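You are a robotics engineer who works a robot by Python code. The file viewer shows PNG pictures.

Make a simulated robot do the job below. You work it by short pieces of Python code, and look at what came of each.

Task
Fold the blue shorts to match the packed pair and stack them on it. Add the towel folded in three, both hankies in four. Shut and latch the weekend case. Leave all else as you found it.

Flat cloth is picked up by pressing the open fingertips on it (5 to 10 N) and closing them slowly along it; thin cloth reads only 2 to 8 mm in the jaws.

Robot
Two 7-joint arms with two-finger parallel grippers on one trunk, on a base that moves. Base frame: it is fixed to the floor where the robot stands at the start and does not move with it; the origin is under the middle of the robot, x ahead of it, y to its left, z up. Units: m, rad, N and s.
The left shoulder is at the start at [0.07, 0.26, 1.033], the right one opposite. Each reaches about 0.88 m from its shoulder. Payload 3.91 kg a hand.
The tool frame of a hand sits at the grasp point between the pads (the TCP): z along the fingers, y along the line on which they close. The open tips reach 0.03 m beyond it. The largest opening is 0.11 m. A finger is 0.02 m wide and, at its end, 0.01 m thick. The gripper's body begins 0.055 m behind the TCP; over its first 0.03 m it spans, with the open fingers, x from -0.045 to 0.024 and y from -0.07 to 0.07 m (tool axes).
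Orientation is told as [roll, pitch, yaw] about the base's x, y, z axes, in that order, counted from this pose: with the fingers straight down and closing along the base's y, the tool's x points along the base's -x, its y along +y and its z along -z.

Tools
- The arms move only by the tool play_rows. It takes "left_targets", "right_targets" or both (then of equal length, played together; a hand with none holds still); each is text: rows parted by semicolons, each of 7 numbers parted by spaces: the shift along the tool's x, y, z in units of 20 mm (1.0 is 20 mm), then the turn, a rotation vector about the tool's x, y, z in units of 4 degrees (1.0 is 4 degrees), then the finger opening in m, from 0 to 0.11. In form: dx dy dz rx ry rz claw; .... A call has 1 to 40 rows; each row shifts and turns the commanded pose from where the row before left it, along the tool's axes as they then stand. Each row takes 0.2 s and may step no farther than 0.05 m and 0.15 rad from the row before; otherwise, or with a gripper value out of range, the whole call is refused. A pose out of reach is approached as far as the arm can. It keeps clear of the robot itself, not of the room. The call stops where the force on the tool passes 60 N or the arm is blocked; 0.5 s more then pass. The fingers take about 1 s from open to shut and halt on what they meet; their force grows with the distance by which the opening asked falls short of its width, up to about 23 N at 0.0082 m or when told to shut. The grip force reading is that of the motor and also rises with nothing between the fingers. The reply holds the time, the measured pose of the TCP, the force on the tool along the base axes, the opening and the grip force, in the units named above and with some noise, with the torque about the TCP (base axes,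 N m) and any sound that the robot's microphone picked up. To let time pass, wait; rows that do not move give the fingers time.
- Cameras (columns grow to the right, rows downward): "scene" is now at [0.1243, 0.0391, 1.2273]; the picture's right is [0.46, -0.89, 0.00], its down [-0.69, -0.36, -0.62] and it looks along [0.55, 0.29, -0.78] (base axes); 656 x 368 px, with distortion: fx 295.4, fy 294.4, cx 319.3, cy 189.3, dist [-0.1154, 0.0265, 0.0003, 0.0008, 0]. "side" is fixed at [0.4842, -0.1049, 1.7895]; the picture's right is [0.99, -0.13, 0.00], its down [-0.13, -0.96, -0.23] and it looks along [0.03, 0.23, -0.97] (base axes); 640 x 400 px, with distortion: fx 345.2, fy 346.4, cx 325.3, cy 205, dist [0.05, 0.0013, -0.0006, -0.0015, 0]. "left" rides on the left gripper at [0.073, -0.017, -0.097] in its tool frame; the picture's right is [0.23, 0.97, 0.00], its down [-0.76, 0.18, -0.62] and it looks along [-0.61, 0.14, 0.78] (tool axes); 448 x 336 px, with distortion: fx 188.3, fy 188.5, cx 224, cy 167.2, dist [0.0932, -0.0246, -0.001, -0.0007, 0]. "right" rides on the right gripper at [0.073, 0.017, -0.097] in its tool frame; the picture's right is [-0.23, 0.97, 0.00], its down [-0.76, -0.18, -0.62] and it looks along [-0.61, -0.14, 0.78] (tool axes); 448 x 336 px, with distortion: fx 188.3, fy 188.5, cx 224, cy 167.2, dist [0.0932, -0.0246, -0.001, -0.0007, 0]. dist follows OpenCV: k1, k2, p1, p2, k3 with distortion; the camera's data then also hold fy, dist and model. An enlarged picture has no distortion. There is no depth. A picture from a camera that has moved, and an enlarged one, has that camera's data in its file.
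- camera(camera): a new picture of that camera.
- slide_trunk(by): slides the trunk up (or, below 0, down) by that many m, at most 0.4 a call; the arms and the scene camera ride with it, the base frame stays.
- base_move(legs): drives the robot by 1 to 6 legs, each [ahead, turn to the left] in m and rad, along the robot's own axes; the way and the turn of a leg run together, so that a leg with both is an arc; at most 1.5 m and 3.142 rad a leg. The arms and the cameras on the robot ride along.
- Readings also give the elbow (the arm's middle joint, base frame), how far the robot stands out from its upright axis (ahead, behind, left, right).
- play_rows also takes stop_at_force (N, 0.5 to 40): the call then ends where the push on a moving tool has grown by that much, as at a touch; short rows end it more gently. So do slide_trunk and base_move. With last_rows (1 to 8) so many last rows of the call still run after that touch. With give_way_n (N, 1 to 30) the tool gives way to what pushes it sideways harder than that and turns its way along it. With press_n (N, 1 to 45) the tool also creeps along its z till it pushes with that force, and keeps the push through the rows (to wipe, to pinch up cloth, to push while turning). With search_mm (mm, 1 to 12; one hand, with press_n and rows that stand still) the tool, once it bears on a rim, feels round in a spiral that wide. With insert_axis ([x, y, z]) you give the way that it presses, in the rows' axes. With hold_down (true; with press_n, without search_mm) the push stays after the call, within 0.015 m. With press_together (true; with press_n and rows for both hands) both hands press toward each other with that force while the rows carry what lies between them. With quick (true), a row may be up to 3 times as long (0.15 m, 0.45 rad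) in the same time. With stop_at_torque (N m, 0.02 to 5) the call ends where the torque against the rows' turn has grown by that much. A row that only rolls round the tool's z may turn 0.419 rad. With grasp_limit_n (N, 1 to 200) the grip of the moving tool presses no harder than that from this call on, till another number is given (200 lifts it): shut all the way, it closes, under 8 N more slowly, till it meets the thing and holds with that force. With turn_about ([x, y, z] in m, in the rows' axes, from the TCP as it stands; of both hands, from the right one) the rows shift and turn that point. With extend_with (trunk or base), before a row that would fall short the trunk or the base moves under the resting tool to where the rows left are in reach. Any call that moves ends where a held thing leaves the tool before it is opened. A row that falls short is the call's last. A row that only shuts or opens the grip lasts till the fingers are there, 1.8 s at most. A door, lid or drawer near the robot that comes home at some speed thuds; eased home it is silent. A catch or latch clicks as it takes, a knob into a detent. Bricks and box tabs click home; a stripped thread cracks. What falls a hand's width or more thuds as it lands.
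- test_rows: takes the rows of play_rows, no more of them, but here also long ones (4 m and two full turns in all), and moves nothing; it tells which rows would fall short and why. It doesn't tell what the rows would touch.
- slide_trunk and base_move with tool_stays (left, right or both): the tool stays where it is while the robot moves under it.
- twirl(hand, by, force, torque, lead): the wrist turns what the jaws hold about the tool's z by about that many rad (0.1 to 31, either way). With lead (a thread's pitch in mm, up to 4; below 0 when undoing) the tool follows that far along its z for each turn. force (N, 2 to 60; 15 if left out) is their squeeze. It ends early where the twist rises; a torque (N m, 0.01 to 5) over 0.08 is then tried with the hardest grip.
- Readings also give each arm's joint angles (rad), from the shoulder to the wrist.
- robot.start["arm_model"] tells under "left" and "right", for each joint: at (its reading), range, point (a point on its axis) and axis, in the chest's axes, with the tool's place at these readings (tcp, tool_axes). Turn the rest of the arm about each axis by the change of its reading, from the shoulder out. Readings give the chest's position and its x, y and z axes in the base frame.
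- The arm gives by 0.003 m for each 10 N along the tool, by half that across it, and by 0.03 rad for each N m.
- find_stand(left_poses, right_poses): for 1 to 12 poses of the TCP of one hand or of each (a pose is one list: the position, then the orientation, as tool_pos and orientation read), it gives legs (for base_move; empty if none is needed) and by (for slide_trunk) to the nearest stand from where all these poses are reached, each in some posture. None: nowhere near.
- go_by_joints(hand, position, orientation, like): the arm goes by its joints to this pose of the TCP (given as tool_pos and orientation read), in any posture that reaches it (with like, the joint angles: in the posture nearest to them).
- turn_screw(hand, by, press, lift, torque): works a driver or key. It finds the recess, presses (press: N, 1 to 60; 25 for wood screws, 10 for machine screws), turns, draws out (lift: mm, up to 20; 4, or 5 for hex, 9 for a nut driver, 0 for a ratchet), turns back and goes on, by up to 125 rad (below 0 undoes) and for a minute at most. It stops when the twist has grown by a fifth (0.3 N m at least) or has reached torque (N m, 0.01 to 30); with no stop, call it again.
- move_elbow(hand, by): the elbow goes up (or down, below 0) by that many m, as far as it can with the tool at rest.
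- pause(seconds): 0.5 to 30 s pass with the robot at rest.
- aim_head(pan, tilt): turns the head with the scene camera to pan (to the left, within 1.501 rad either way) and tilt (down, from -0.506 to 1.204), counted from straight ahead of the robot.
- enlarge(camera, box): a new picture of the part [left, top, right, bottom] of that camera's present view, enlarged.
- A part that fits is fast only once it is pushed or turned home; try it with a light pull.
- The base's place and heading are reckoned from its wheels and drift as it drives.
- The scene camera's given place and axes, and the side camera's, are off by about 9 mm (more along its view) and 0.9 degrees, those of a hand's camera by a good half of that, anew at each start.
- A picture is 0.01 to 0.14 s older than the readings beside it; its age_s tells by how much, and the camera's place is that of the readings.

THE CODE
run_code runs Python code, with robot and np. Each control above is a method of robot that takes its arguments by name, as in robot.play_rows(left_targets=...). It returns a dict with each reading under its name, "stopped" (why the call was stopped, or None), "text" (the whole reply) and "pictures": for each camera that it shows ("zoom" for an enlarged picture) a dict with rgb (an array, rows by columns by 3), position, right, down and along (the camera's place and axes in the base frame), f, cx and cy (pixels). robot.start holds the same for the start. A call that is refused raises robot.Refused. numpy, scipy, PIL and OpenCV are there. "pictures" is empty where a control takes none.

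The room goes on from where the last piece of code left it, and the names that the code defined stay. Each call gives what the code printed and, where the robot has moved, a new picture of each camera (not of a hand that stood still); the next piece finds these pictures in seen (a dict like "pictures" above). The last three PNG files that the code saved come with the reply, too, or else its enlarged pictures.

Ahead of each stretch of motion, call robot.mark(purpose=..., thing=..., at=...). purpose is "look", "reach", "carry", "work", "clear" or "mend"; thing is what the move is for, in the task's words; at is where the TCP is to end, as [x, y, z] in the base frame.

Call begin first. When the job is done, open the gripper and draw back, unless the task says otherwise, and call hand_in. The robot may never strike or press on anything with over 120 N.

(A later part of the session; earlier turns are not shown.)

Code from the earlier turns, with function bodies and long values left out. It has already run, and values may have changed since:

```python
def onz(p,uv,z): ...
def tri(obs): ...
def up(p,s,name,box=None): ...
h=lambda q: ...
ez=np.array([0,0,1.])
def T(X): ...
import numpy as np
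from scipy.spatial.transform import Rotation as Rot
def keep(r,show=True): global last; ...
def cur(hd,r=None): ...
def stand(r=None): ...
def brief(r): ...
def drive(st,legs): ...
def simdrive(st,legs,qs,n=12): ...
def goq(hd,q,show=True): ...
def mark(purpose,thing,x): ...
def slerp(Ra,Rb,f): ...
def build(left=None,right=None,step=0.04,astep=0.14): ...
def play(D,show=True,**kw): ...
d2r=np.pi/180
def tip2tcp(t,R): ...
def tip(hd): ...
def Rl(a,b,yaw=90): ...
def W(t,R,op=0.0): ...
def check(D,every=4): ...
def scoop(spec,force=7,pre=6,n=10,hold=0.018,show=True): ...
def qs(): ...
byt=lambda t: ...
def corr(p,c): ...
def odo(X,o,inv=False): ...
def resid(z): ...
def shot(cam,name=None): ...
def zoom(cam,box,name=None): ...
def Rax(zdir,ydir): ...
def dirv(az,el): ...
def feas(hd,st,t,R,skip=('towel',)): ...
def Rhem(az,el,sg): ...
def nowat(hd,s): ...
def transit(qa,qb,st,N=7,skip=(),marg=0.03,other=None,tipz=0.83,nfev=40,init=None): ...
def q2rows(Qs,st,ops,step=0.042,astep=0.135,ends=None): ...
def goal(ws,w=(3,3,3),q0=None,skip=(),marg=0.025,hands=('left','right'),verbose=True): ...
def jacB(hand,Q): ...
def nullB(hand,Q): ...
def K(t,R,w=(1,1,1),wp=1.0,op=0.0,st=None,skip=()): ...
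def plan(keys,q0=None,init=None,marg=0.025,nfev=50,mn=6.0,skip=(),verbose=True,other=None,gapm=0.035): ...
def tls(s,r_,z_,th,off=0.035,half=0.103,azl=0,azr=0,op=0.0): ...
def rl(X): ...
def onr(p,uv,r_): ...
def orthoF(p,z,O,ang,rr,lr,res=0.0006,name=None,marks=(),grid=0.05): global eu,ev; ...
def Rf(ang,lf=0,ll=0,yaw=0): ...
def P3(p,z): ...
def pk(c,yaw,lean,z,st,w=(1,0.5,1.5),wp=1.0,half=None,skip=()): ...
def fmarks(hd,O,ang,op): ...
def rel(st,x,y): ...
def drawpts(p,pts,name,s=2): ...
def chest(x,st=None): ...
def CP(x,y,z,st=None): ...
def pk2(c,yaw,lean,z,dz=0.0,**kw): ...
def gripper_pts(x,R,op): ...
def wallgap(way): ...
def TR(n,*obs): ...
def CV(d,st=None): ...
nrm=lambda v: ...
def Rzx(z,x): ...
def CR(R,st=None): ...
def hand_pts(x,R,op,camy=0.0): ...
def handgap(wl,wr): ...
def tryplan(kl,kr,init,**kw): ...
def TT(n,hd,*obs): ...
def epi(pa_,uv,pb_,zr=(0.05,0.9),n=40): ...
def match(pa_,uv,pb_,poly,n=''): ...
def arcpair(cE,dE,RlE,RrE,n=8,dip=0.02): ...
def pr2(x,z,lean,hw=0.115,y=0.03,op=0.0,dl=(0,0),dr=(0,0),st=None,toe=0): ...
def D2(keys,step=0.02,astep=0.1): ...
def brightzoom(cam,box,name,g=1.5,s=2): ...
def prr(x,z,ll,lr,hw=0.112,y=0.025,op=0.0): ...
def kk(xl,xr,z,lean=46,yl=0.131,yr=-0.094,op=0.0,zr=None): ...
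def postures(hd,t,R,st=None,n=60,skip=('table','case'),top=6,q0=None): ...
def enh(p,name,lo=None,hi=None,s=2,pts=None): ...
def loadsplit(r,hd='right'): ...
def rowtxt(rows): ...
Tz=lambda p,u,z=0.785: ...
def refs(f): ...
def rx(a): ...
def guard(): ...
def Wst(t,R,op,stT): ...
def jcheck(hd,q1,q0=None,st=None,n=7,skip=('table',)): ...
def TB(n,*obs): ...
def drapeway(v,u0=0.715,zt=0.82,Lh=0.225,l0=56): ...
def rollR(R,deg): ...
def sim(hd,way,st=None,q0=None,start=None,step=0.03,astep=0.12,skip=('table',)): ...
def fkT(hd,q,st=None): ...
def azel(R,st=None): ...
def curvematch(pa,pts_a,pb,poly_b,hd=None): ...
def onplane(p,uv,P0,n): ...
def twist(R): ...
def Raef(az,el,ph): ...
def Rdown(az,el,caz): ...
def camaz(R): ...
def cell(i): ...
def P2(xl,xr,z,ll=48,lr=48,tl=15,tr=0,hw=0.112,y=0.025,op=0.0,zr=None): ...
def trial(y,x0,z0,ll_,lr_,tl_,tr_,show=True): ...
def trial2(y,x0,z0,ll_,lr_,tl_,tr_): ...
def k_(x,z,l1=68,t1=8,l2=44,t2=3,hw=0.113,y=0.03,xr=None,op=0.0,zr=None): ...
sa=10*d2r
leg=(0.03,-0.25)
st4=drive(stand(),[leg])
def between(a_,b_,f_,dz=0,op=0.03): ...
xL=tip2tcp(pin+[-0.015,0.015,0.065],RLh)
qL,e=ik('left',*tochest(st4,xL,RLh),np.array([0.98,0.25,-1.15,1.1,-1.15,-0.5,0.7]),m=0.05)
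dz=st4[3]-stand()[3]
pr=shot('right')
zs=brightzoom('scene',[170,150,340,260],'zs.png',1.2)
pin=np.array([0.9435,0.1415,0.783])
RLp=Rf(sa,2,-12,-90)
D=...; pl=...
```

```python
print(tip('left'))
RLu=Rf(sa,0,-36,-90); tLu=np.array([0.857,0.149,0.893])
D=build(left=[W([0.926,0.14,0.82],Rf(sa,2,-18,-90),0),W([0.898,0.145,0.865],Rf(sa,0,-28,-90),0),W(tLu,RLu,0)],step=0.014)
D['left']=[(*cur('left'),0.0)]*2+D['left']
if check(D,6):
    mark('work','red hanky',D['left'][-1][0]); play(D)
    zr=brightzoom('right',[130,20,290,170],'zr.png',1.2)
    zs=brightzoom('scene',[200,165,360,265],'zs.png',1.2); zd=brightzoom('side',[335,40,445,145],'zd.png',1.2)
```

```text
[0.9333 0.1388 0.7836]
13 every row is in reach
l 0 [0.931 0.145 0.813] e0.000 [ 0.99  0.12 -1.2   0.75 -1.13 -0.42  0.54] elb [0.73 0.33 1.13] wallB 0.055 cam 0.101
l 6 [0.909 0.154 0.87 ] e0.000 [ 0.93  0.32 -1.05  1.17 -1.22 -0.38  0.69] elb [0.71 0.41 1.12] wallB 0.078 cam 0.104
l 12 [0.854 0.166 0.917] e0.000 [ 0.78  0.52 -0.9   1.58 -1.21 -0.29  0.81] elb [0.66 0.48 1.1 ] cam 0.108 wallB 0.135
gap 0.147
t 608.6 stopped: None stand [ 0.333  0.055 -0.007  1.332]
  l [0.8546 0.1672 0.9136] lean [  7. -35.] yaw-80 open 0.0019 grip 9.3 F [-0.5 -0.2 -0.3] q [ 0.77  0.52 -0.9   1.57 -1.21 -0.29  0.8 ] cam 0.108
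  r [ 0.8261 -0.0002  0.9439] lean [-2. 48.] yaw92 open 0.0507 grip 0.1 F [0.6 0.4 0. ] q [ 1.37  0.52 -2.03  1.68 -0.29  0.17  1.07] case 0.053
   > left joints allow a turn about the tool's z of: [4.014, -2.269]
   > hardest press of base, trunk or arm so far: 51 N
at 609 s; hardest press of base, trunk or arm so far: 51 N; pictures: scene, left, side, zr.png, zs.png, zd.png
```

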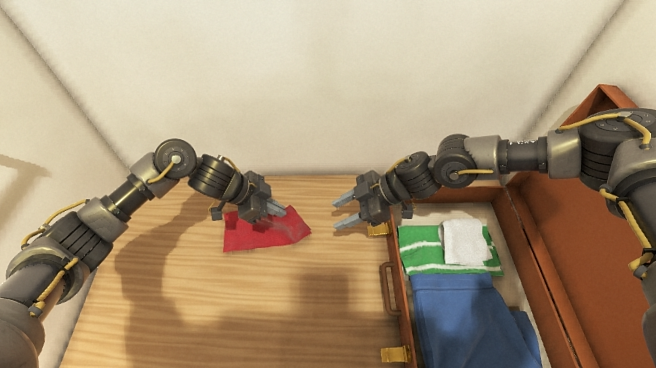

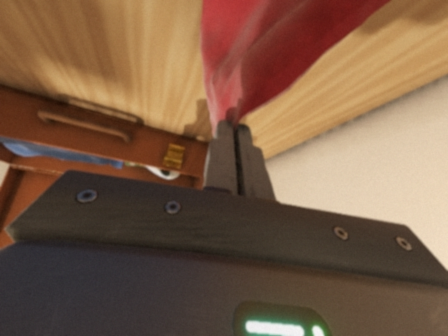

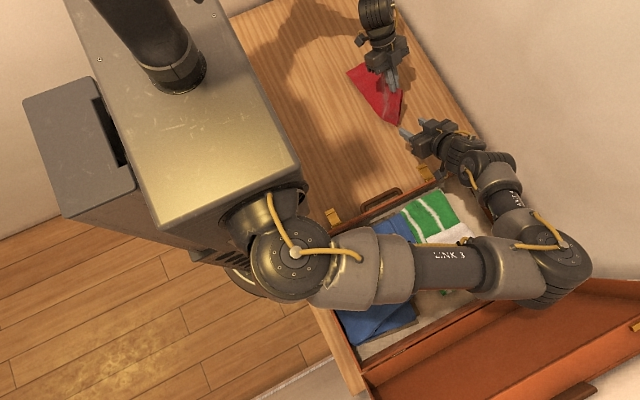

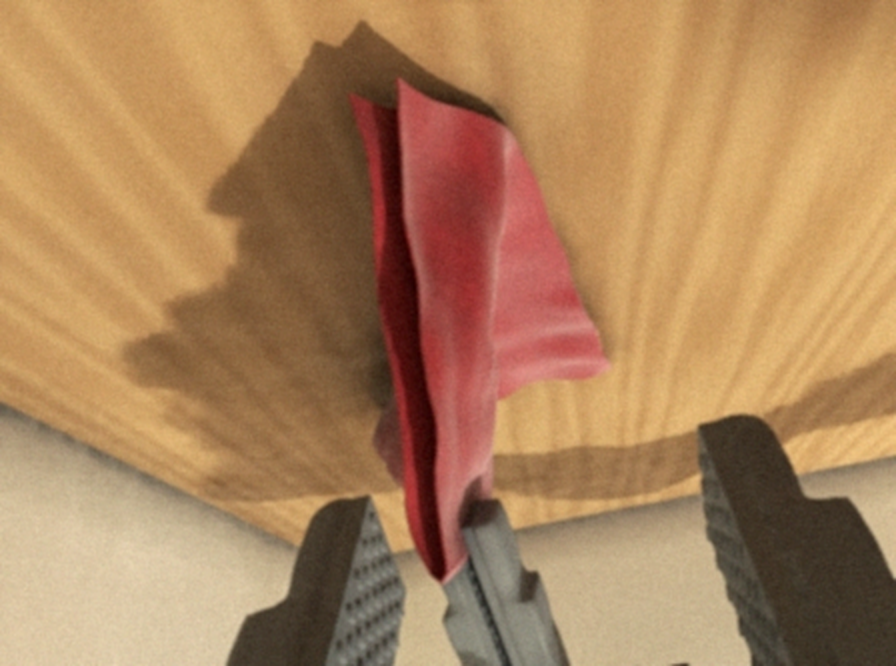

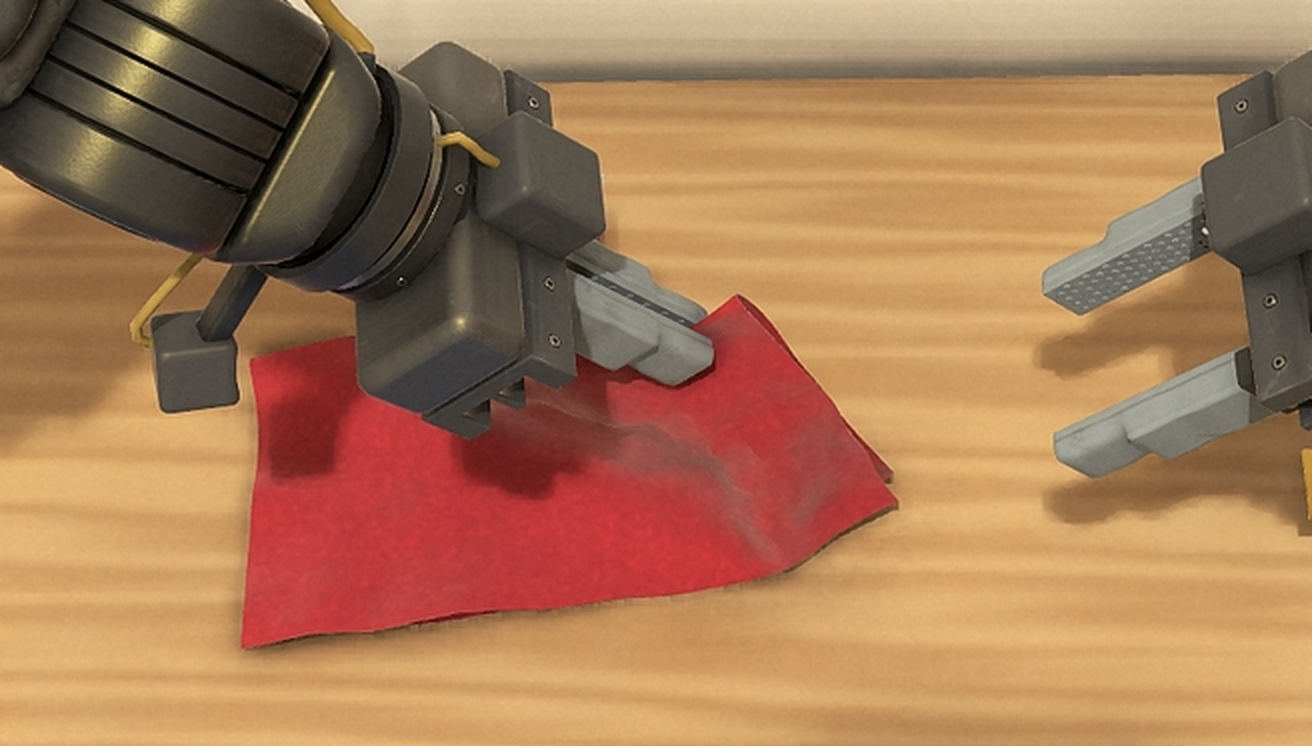

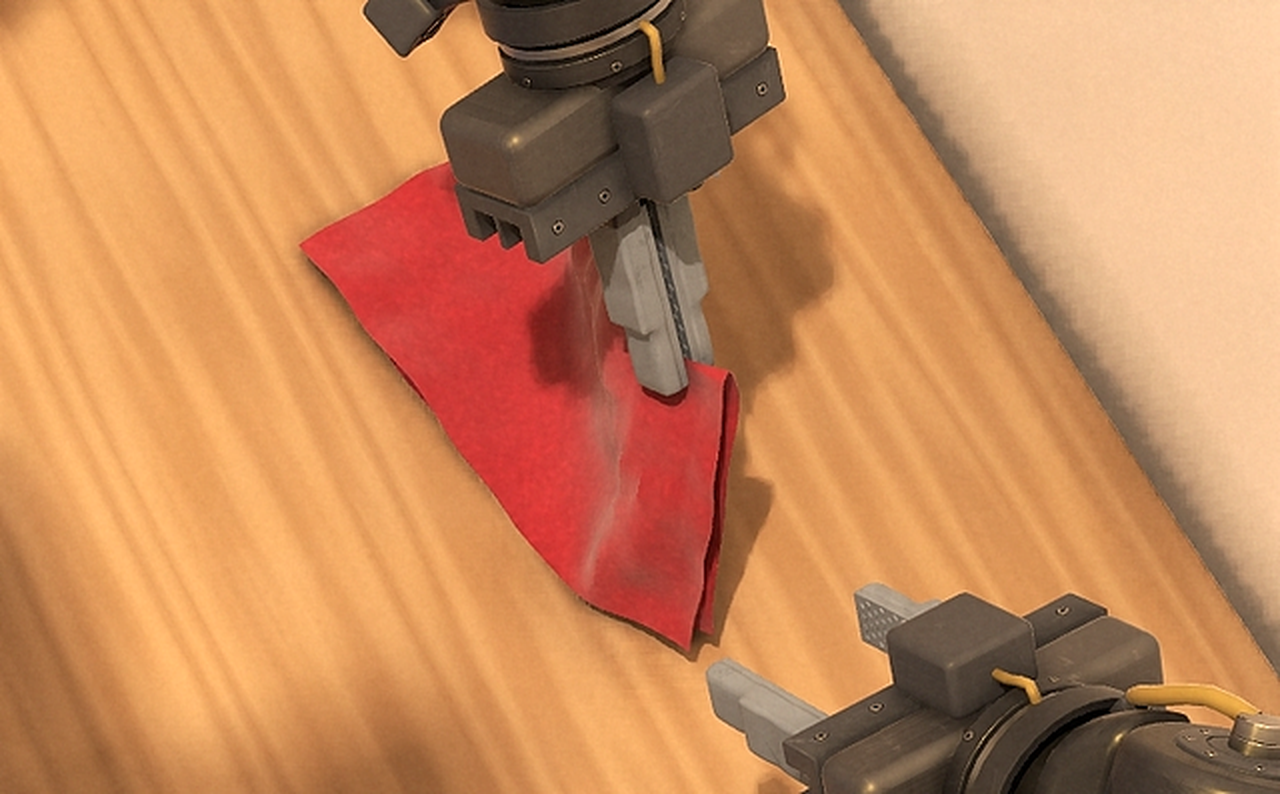

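```python
A=TB('fold',(zs,h((738,295))),(zr,h((444,582))),(zd,h((730,372))))
C1=TB('top corner',(zs,h((897,502))),(zr,h((401,78))),(zd,h((689,650))))
C2=TB('low corner',(zs,h((893,474))),(zr,h((350,95))),(zd,h((711,634))))
print(np.linalg.norm(A-C1),np.linalg.norm(A-C2))
M=(A+(C1+C2)/2)/2; e=nrm(A-(C1+C2)/2); print('M',M.round(4),'edge dir',e.round(2))
def cm(pa,pts,pb,poly):
    poly=np.array(poly,float); S=np.concatenate([np.linspace(poly[i],poly[i+1],30) for i in range(len(poly)-1)])
    for a_ in pts:
        best=min(((tri([(pa,h(a_)),(pb,h(s_))]),s_) for s_ in S),key=lambda o:o[0][1][0]); print(a_,best[1].round(),T(best[0][0]).round(3))
cm(zs,[(785,355),(815,395),(850,435)],zr,[(444,582),(437,500),(430,400),(418,300),(405,210),(401,78)])
print('hem kink',TB('k',(zs,h((787,572))),(zd,h((583,598))),(zr,h((507,128)))))
for az,el in [(97,-28),(100,-25),(103,-30)]:
    dg=dirv(az,el); Rg=Rzx(dg,-e); tg=M+dg*0.024
    print(az,el,'perp %.2f'%(dg@e),Rg[:,0].round(2),'hands',handgap((*cur('left'),0.0),W(tg,Rg,0.04)).round(3),wallgap([W(tg,Rg,0.04),W(tg-dg*0.05,Rg,0.04)]),'low',hand_pts(*W(tg,Rg,0.04),camy=0.017)[:,2].min().round(3),sim('right',[W(tg-dg*0.05,Rg,.04),W(tg,Rg,.04)]))
```

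```text
fold [0.86  0.13  0.914] [0.0026 0.0002 0.0027]
top corner [0.841 0.079 0.797] [0.0026 0.0005 0.0031]
low corner [0.854 0.081 0.796] [0.0023 0.0015 0.0037]
0.12888743111474754 0.12770674771507454
M [0.8536 0.1048 0.8552] edge dir [0.1  0.39 0.92]
(785, 355) [435. 476.] [0.855 0.117 0.886]
(815, 395) [429. 390.] [0.852 0.107 0.865]
(850, 435) [416. 284.] [0.849 0.096 0.841]
k [0.818 0.121 0.787] [0.0021 0.0029 0.0009]
hem kink [0.8176 0.1212 0.7869]
97 -28 perp -0.10 [-0.09 -0.48 -0.87] hands 0.041 {'caseL': np.float64(0.038), 'caseF': np.float64(0.051), 'caseR': np.float64(0.378), 'caseN': np.float64(0.391), 'lidrim': np.float64(0.395)} low 0.818 (2.3280507253969288e-05, {'case': 0.017}, array([ 1.08,  0.21, -1.95,  1.06, -0.13,  0.57,  1.06]), 0.15)
100 -25 perp -0.06 [-0.09 -0.44 -0.89] hands 0.041 {'caseL': np.float64(0.037), 'caseF': np.float64(0.049), 'caseR': np.float64(0.377), 'caseN': np.float64(0.397), 'lidrim': np.float64(0.394)} low 0.813 (4.829548009966466e-05, {'case': 0.014}, array([ 1.06,  0.18, -1.94,  0.97, -0.12,  0.7 ,  1.05]), 0.19)
103 -30 perp -0.15 [-0.07 -0.52 -0.85] hands 0.044 {'caseL': np.float64(0.037), 'caseF': np.float64(0.048), 'caseR': np.float64(0.377), 'caseN': np.float64(0.404), 'lidrim': np.float64(0.394)} low 0.823 (4.3111356079502534e-05, {'case': 0.019}, array([ 1.11,  0.15, -1.99,  0.97, -0.2 ,  0.68,  1.05]), 0.18)
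at 609 s; hardest press of base, trunk or arm so far: 51 N; pictures: none, as the robot has not moved
```

```python
guard()
dg=dirv(100,-26); Rg=Rzx(dg,-e); M=np.array([0.8545,0.104,0.855]); tg=M+dg*0.024
D=build(right=[W(M-dg*0.03+ez*0.006,Rg,0.044),W(tg,Rg,0.04)],step=0.016,astep=0.09)
print('hands',min(handgap((*cur('left'),0.0),w) for w in D['right']).round(3), wallgap(D['right']))
if check(D,3):
    mark('reach','red hanky',D['right'][-1][0]); play(D)
    zr=brightzoom('right',[150,20,300,195],'zr.png',1.2); zs=brightzoom('scene',[240,175,350,255],'zs.png',1.2)
```

```text
hands 0.042 {'caseL': np.float64(0.025), 'caseF': np.float64(0.039), 'caseR': np.float64(0.336), 'caseN': np.float64(0.363), 'lidrim': np.float64(0.346)}
10 every row is in reach
r 0 [0.832 0.008 0.934] e0.000 [ 1.33  0.5  -2.02  1.6  -0.27  0.25  1.06] elb [ 0.73 -0.36  1.24] case 0.039 lid 0.083
r 3 [0.851 0.034 0.906] e0.000 [ 1.21  0.4  -1.98  1.33 -0.19  0.5   1.05] elb [ 0.73 -0.33  1.2 ] case 0.013 cam 0.116
r 6 [0.862 0.063 0.88 ] e0.000 [ 1.12  0.28 -1.95  1.08 -0.15  0.68  1.05] elb [ 0.73 -0.28  1.16] case 0.037 wallB 0.108
r 9 [0.855 0.099 0.858] e0.000 [ 1.07  0.18 -1.95  0.98 -0.13  0.68  1.05] elb [ 0.73 -0.25  1.14] case 0.045 cam 0.114
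gap 0.112
t 611.2 stopped: None stand [ 0.333  0.056 -0.007  1.332]
  l [0.8546 0.1679 0.9135] lean [  7. -36.] yaw-80 open 0.0019 grip 9.9 F [-0.4 -0.3 -0.6] q [ 0.77  0.52 -0.89  1.57 -1.2  -0.28  0.79] cam 0.108
  r [0.8549 0.0995 0.8574] lean [-20.  64.] yaw96 open 0.0418 grip 0.0 F [ 0.6  0.5 -0.3] q [ 1.06  0.18 -1.92  0.97 -0.16  0.68  1.03] case 0.045
   > right joints allow a turn about the tool's z of: [3.316, -4.538]
   > hardest press of base, trunk or arm so far: 51 N
at 611 s; hardest press of base, trunk or arm so far: 51 N; pictures: scene, right, side, zr.png, zs.png
```

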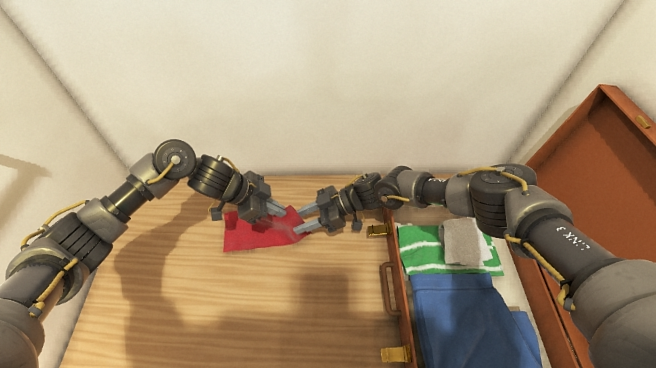

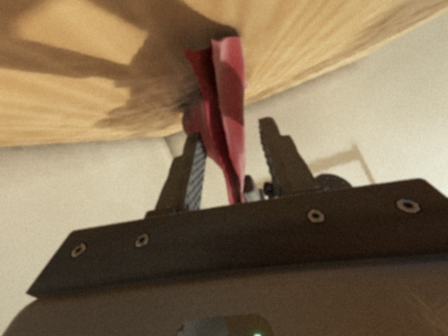

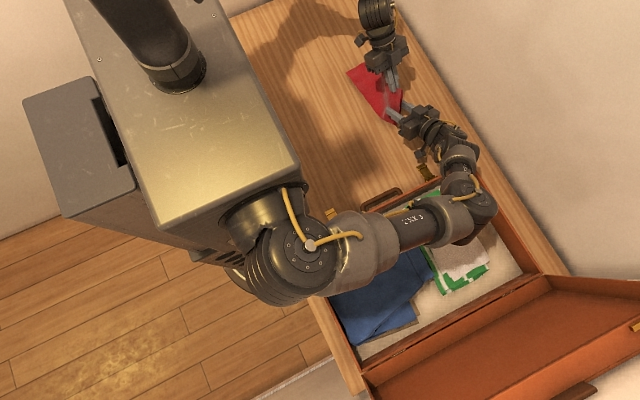

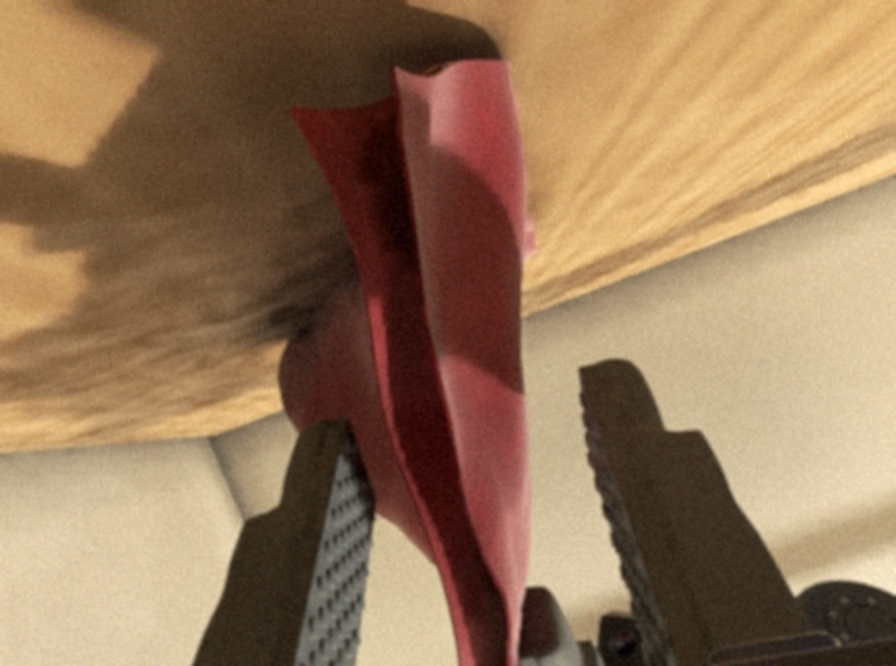

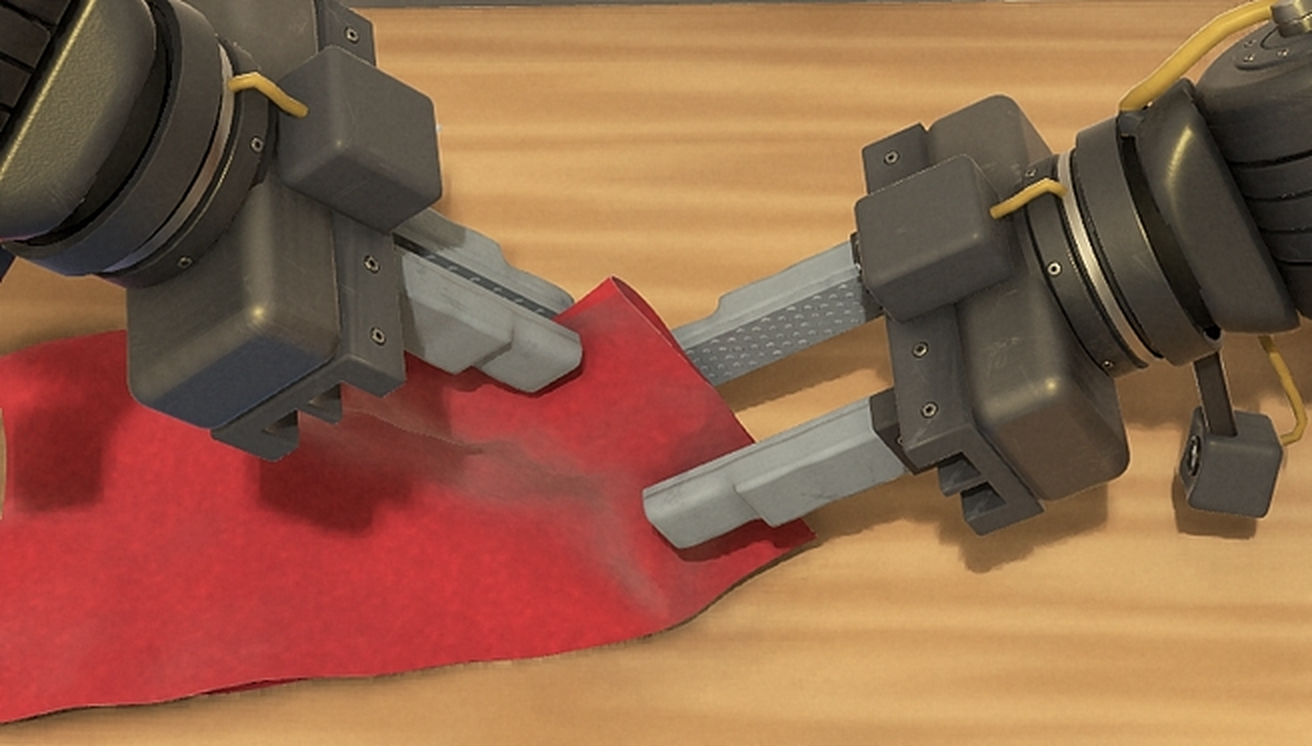

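```python
x,R=cur('right'); x2=x+R[:,1]*0.001
mark('reach','red hanky',x2)
play({'right':[(x2,R,0.02),(x2,R,0.0),(x2,R,0.0)]},show=False)
print(last['right_opening'],last['right_gripper_force'])
zr=brightzoom('right',[150,20,300,195],'zr.png',1.2)
tRc,RRc=tip('right'),cur('right')[1]; tLc,RLc=tip('left'),cur('left')[1]
print(RRc.round(2))
def rigid(ang,tnew,slack=0.0):
    Q=Rot.from_rotvec(RRc[:,1]*ang*d2r).as_matrix(); d=tLc-tRc
    return (W(np.array(tnew)+Q@(d-nrm(d)*slack),Q@RLc),W(tnew,Q@RRc))
for sg in (1,-1): print(sg,azel(rigid(sg*42,[0.84,0.15,0.99])[1][1]),azel(rigid(sg*42,[0.84,0.15,0.99])[0][1]))
```

```text
0.0022 22.9
[[-0.09 -0.98 -0.16]
 [-0.45 -0.1   0.89]
 [-0.89  0.15 -0.43]]
1 az 117 el -66 x[ 0.04 -0.93 -0.37] az -76 el -12 x[-0.14  0.19 -0.97]
-1 az 94 el 16 x[-0.17  0.26 -0.95] az 86 el -85 x[-0.06  0.99  0.09]
at 612 s; hardest press of base, trunk or arm so far: 51 N; pictures: scene, right, side, zr.png
```

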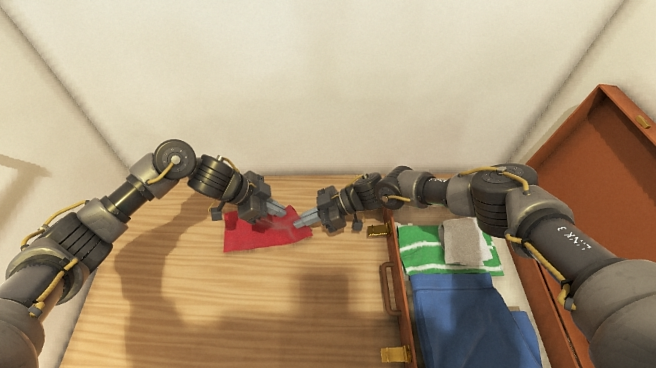

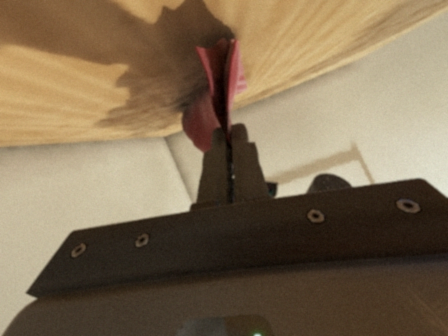

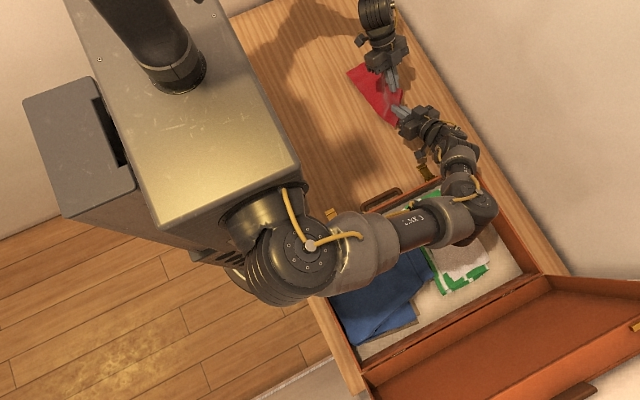

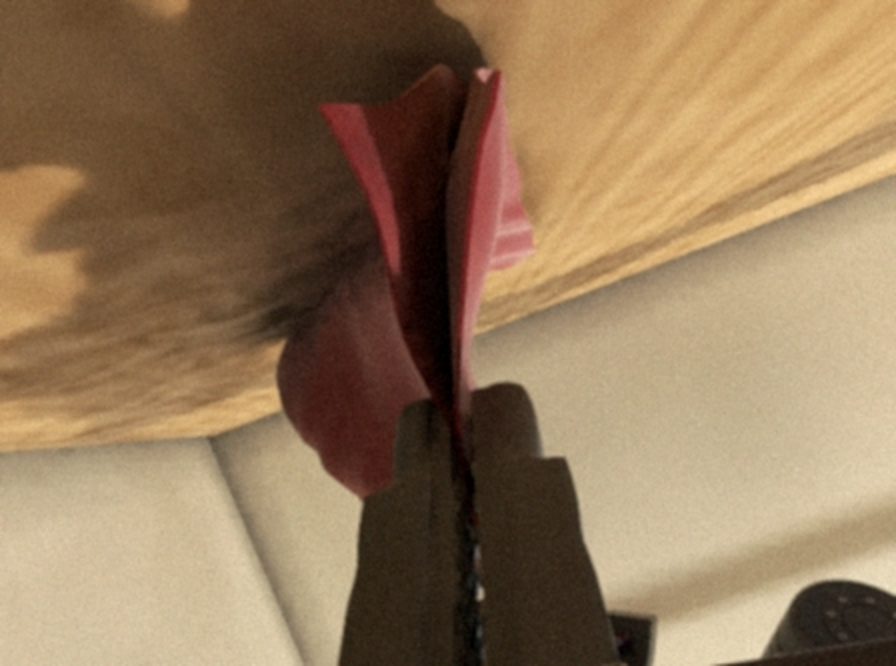

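```python
def rigid(ang,tnew,slack=0.0,lean=0):
    Q=Rot.from_rotvec(np.array([np.sin(sa),-np.cos(sa),0])*lean*d2r).as_matrix()@Rot.from_rotvec(RRc[:,1]*ang*d2r).as_matrix(); d=tLc-tRc
    return (W(np.array(tnew)+Q@(d-nrm(d)*slack),Q@RLc),W(tnew,Q@RRc))
keys=[rigid(10,[0.848,0.135,0.885],0.002,2),rigid(28,[0.842,0.15,0.935],0.002,8),rigid(48,[0.835,0.16,0.985],0.002,18)]
print([azel(k[1]) for k in keys[-1]])
for i,hd in enumerate(('left','right')): print(hd,sim(hd,[k[i] for k in keys],skip=()))
qR1=sim('right',[k[1] for k in keys])[2]
leg6=(-0.285,-0.29); st6=drive(stand(),[leg6]); print(st6)
v6=-0.275
for ln in (45,55):
    ws=Wst([0.56,v6,1.125],Rl(ln,-4,90),0,st6); print('start (present stand)',(ws[0]+0.03*ws[1][:,2]).round(3),azel(ws[1]))
    wB=[W([0.85,0.12,1.07],slerp(keys[-1][1][1],ws[1],0.4)),W([0.885,0.0,1.12],slerp(keys[-1][1][1],ws[1],0.75)),ws]
    s_=sim('right',wB,q0=qR1,start=keys[-1][1][:2]); print(s_)
    simdrive(stand(),[leg6],{'left':qs()['left'],'right':s_[2]},4)
    dr=[W([0.56,v6,1.065],Rl(ln,-4,90)),W([0.59,v6,1.035],Rl(45,-4,90)),W([0.705,v6,0.93],Rl(42,-4,90)),W([0.61,v6,0.848],Rl(45,-4,90))]
    print('drape',sim('right',dr,st=st6,q0=s_[2],start=W([0.56,v6,1.125],Rl(ln,-4,90))[:2]))
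```

```text
['az -73 el -5 x[ 0.18  0.14 -0.97]', 'az 69 el -70 x[ 0.15 -0.94 -0.29]']
left (1.1123318452429698e-05, {}, array([ 0.3 ,  0.75, -0.51,  1.71, -0.71,  0.46,  0.39]), 0.1)
right (4.654846389716196e-05, {'table': 0.059}, array([ 1.68, -0.09, -2.  ,  1.56, -0.83, -0.04,  1.53]), 0.12)
[ 0.052   0.0987 -0.2974  1.3323]
start (present stand) [ 0.926 -0.157  1.125] az 12 el -45 x[ 0.27 -0.96  0.06]
(1.3527638145129339e-05, {}, array([ 2.01,  0.63, -2.16,  2.17, -0.84, -0.63,  1.09]), 0.12)
[ 0.33  0.06 -0.01  1.33] col0.279 l [0.85 0.17 0.91] cam 0.108 r [ 0.91 -0.16  1.15] cam 0.102
[ 0.24  0.06 -0.1   1.33] col0.195 l [0.77 0.12 0.91] cam 0.108 r [ 0.79 -0.21  1.15] wallR 0.093
[ 0.14  0.08 -0.2   1.33] col0.113 l [0.68 0.09 0.91] cam 0.108 r [ 0.67 -0.25  1.15] wallR 0.079
[ 0.05  0.1  -0.3   1.33] col0.033 l [0.58 0.06 0.91] cam 0.108 r [ 0.54 -0.27  1.15] wallR 0.079
drape (1.9559587195560198e-05, {'case': -0.013}, array([ 1.37,  0.46, -2.33,  1.56, -0.08, -0.72,  0.5 ]), 0.13)
start (present stand) [ 0.926 -0.157  1.125] az 13 el -35 x[ 0.26 -0.96  0.06]
(6.863542244519177e-05, {}, array([ 1.91,  0.71, -2.15,  2.24, -0.68, -0.89,  0.93]), 0.2)
[ 0.33  0.06 -0.01  1.33] col0.279 l [0.85 0.17 0.91] cam 0.108 r [ 0.9  -0.16  1.14] cam 0.088
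[ 0.24  0.06 -0.1   1.33] col0.195 l [0.77 0.12 0.91] cam 0.108 r [ 0.78 -0.21  1.14] wallR 0.069
[ 0.14  0.08 -0.2   1.33] col0.113 l [0.68 0.09 0.91] cam 0.108 r [ 0.66 -0.25  1.14] wallR 0.056
[ 0.05  0.1  -0.3   1.33] col0.033 l [0.58 0.06 0.91] cam 0.108 r [ 0.54 -0.27  1.14] wallR 0.057
drape (9.445687459221647e-05, {'wallR': 0.045, 'case': -0.013}, array([ 1.36,  0.47, -2.3 ,  1.56, -0.08, -0.72,  0.48]), 0.16)
at 612 s; hardest press of base, trunk or arm so far: 51 N; pictures: none, as the robot has not moved
```

```python
D=D2(keys,step=0.012,astep=0.07)
rel=[np.linalg.norm(a_[0]+0.03*a_[1][:,2]-b_[0]-0.03*b_[1][:,2]) for a_,b_ in zip(D['left'],D['right'])]; print(np.round([min(rel),max(rel),np.linalg.norm(tLc-tRc)],4))
if check(D,5):
    mark('carry','red hanky',keys[-1][1][0]); play(D)
    zs=brightzoom('scene',[200,135,360,265],'zs.png',1.2); zd=brightzoom('side',[335,20,445,135],'zd.png',1.2); pr=shot('right'); up(pr,2,'zr.png')
```

```text
[0.0485 0.0508 0.0515]
16 every row is in reach
l 0 [0.853 0.173 0.921] e0.000 [ 0.74  0.55 -0.87  1.61 -1.18 -0.26  0.78] elb [0.65 0.49 1.1 ] cam 0.109 rail 0.137
l 5 [0.844 0.197 0.955] e0.000 [ 0.6   0.67 -0.73  1.73 -1.03 -0.09  0.7 ] elb [0.6  0.53 1.09] wallL 0.112 cam 0.113
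l 10 [0.833 0.22  0.98 ] e0.000 [ 0.43  0.75 -0.6   1.77 -0.85  0.15  0.56] elb [0.55 0.56 1.08] wallL 0.086 rail 0.108
l 15 [0.824 0.236 1.001] e0.000 [ 0.3   0.75 -0.51  1.71 -0.71  0.46  0.39] elb [0.52 0.56 1.07] wallL 0.083 rail 0.115
r 0 [0.854 0.102 0.869] e0.000 [ 1.1   0.2  -1.93  1.05 -0.19  0.61  1.04] elb [ 0.73 -0.25  1.15] case 0.063 cam 0.115
r 5 [0.85  0.118 0.921] e0.000 [ 1.3   0.19 -1.97  1.31 -0.36  0.33  1.14] elb [ 0.76 -0.25  1.22] case 0.105 cam 0.115
r 10 [0.842 0.135 0.968] e0.000 [ 1.49  0.09 -1.99  1.47 -0.57  0.11  1.31] elb [ 0.78 -0.21  1.29] cam 0.115 wallB 0.138
r 15 [0.831 0.151 1.013] e0.000 [ 1.68 -0.09 -2.    1.56 -0.83 -0.04  1.53] elb [ 0.77 -0.14  1.36] cam 0.115 self 0.132
gap 0.110
t 616.7 stopped: None stand [ 0.333  0.056 -0.007  1.332]
  l [0.8235 0.2366 1.0015] lean [ 73. -85.] yaw-75 open 0.0019 grip 9.8 F [-0.6 -0.3 -0.2] q [ 0.29  0.75 -0.5   1.71 -0.71  0.46  0.39] wallL 0.083
  r [0.8312 0.1515 1.0125] lean [ 8. 18.] yaw96 open 0.0022 grip 23.1 F [ 0.9  0.4 -0.3] q [ 1.69 -0.1  -2.01  1.56 -0.81 -0.04  1.53] cam 0.115
   > left joints allow a turn about the tool's z of: [3.665, -2.793]
   > right joints allow a turn about the tool's z of: [1.745, -4.887]
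   > hardest press of base, trunk or arm so far: 51 N
at 617 s; hardest press of base, trunk or arm so far: 51 N; pictures: scene, right, left, side, zs.png, zd.png, zr.png
```

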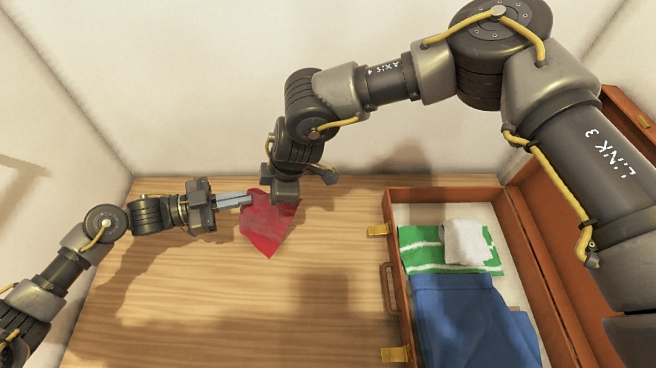

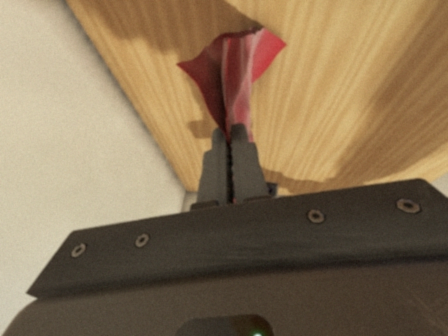

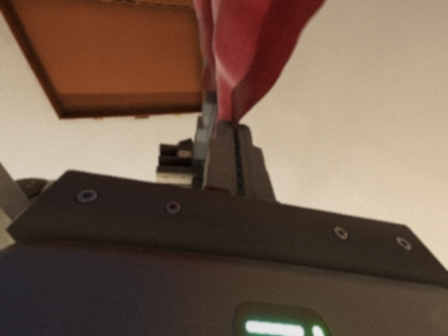

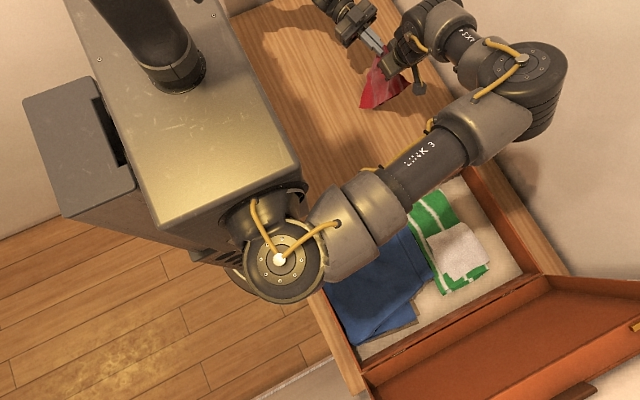

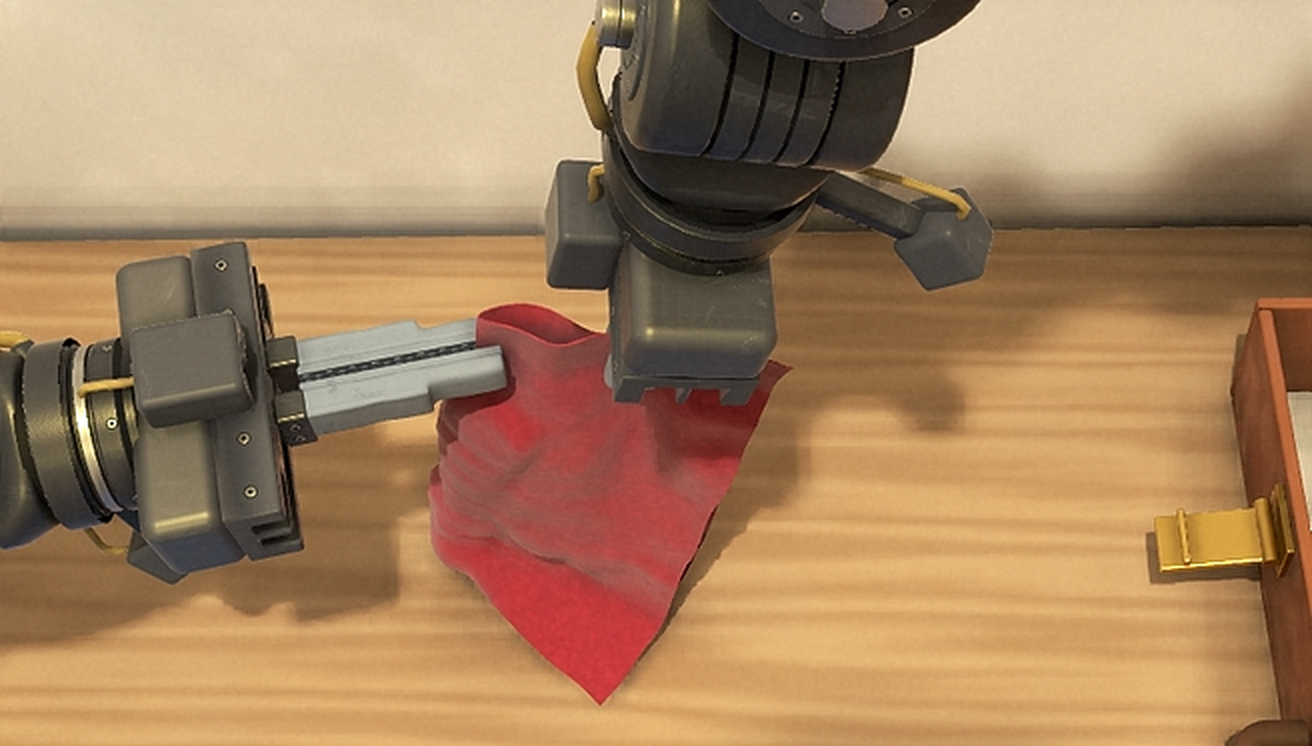

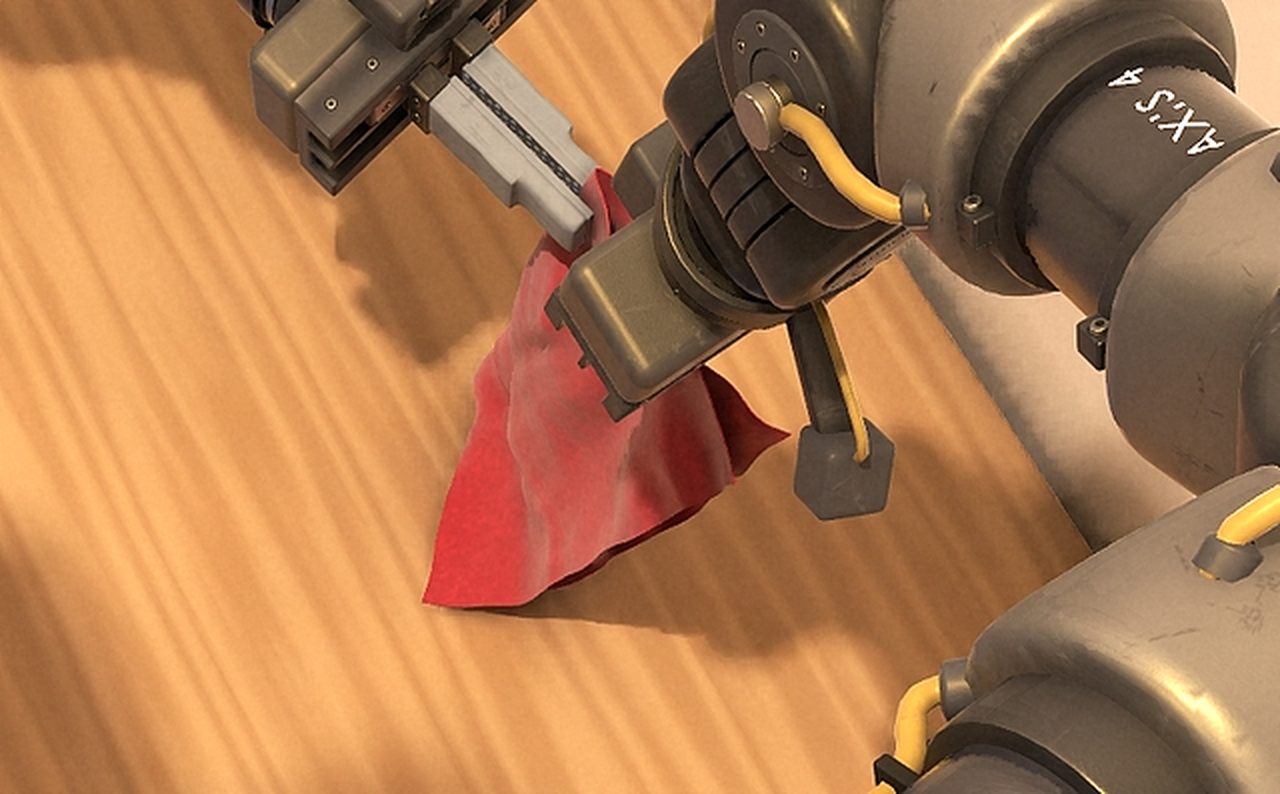

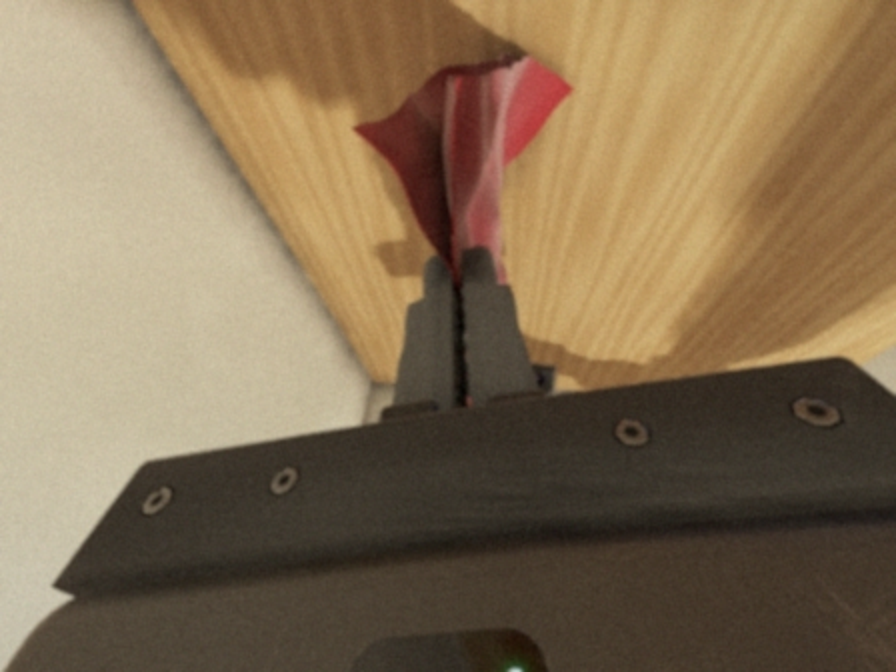

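```python
tRc,RRc=tip('right'),cur('right')[1]; tLc,RLc=tip('left'),cur('left')[1]
ws=Wst([0.56,v6,1.125],Rl(45,-5,90),0,st6)
Rpark=Rzx(dirv(-58,-15),[0,0,-1])
wl=[W(tLc-RLc[:,2]*0.03,RLc,0.02),W([0.80,0.255,1.0],slerp(RLc,Rpark,0.5),0.03),W([0.775,0.265,1.0],Rpark,0.04),W([0.775,0.265,1.0],Rpark,0.04)]
wr=[W(tRc+[0,0,0.003],RRc),W([0.845,0.13,1.07],slerp(RRc,ws[1],0.4)),W([0.88,0.01,1.122],slerp(RRc,ws[1],0.75)),ws]
D=build(left=wl,right=wr,step=0.018,astep=0.09)
D['left']=[(*cur('left'),0.018)]+[(a_,b_,max(o_,0.018)) for a_,b_,o_ in D['left']]; D['right']=[(*cur('right'),0.0)]+D['right']
if check(D,5):
    mark('carry','red hanky',ws[0]); play(D)
    keep(robot.pause(seconds=1.0),False)
    zs=brightzoom('scene',[330,100,490,240],'zs.png',1.2); pl=shot('left'); up(pl,2,'zl.png'); pr=shot('right'); up(pr,2,'zr.png')
```

```text
26 every row is in reach
l 0 [0.823 0.237 1.002] e0.000 [ 0.29  0.75 -0.5   1.71 -0.71  0.46  0.39] elb [0.51 0.56 1.07] wallL 0.083 rail 0.115
l 5 [0.799 0.275 1.005] e0.000 [ 0.14  0.85 -0.39  1.84 -0.65  0.4   0.51] elb [0.47 0.59 1.08] wallL 0.054 rail 0.096
l 10 [0.777 0.285 1.006] e0.000 [-0.    0.89 -0.31  1.99 -0.57  0.24  0.65] elb [0.44 0.6  1.09] wallL 0.042 rail 0.087
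l 15 [0.76  0.29  1.008] e0.000 [-0.11  0.92 -0.26  2.1  -0.52  0.1   0.75] elb [0.41 0.61 1.09] wallL 0.034 rail 0.078
l 20 [0.76  0.29  1.008] e0.000 [-0.11  0.92 -0.26  2.1  -0.52  0.1   0.75] elb [0.41 0.61 1.09] wallL 0.034 rail 0.078
l 25 [0.76  0.29  1.008] e0.000 [-0.11  0.92 -0.26  2.1  -0.52  0.1   0.75] elb [0.41 0.61 1.09] wallL 0.034 rail 0.078
r 0 [0.831 0.151 1.012] e0.000 [ 1.69 -0.1  -2.01  1.56 -0.81 -0.04  1.53] elb [ 0.77 -0.14  1.36] cam 0.115 self 0.132
r 5 [0.833 0.134 1.064] e0.000 [ 1.82 -0.09 -1.99  1.72 -0.9  -0.15  1.63] elb [ 0.77 -0.15  1.41] cam 0.116 self 0.128
r 10 [0.845 0.079 1.115] e0.000 [ 1.97 -0.01 -2.01  1.93 -0.98 -0.29  1.69] elb [ 0.75 -0.18  1.47] cam 0.117 self 0.128
r 15 [0.863 0.005 1.146] e0.000 [ 2.05  0.14 -2.06  2.09 -1.01 -0.42  1.65] elb [ 0.74 -0.23  1.49] cam 0.116 self 0.140
r 20 [ 0.884 -0.078  1.146] e0.000 [ 2.04  0.35 -2.14  2.17 -0.96 -0.55  1.44] elb [ 0.73 -0.31  1.48] cam 0.111 wallB 0.163
r 25 [ 0.905 -0.16   1.146] e0.000 [ 2.02  0.61 -2.19  2.18 -0.84 -0.64  1.12] elb [ 0.7  -0.4   1.46] cam 0.102 wallR 0.128
gap 0.110
t 623.2 stopped: None stand [ 0.333  0.055 -0.007  1.332]
  l [0.7598 0.288  1.0081] lean [ 63. -72.] yaw-58 open 0.0387 grip 0.1 F [-0.4 -0.4 -0.2] q [-0.1   0.92 -0.26  2.1  -0.52  0.1   0.75] wallL 0.035
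  r [ 0.9039 -0.1614  1.1459] lean [45. 10.] yaw109 open 0.0022 grip 22.7 F [ 0.6 -0.1  0. ] q [ 2.02  0.61 -2.17  2.18 -0.86 -0.64  1.13] cam 0.102
   > left joints allow a turn about the tool's z of: [3.665, -2.269]
   > right joints allow a turn about the tool's z of: [1.92, -4.189]
   > hardest press of base, trunk or arm so far: 51 N
at 624 s; hardest press of base, trunk or arm so far: 51 N; pictures: scene, right, left, side, zs.png, zl.png, zr.png
```

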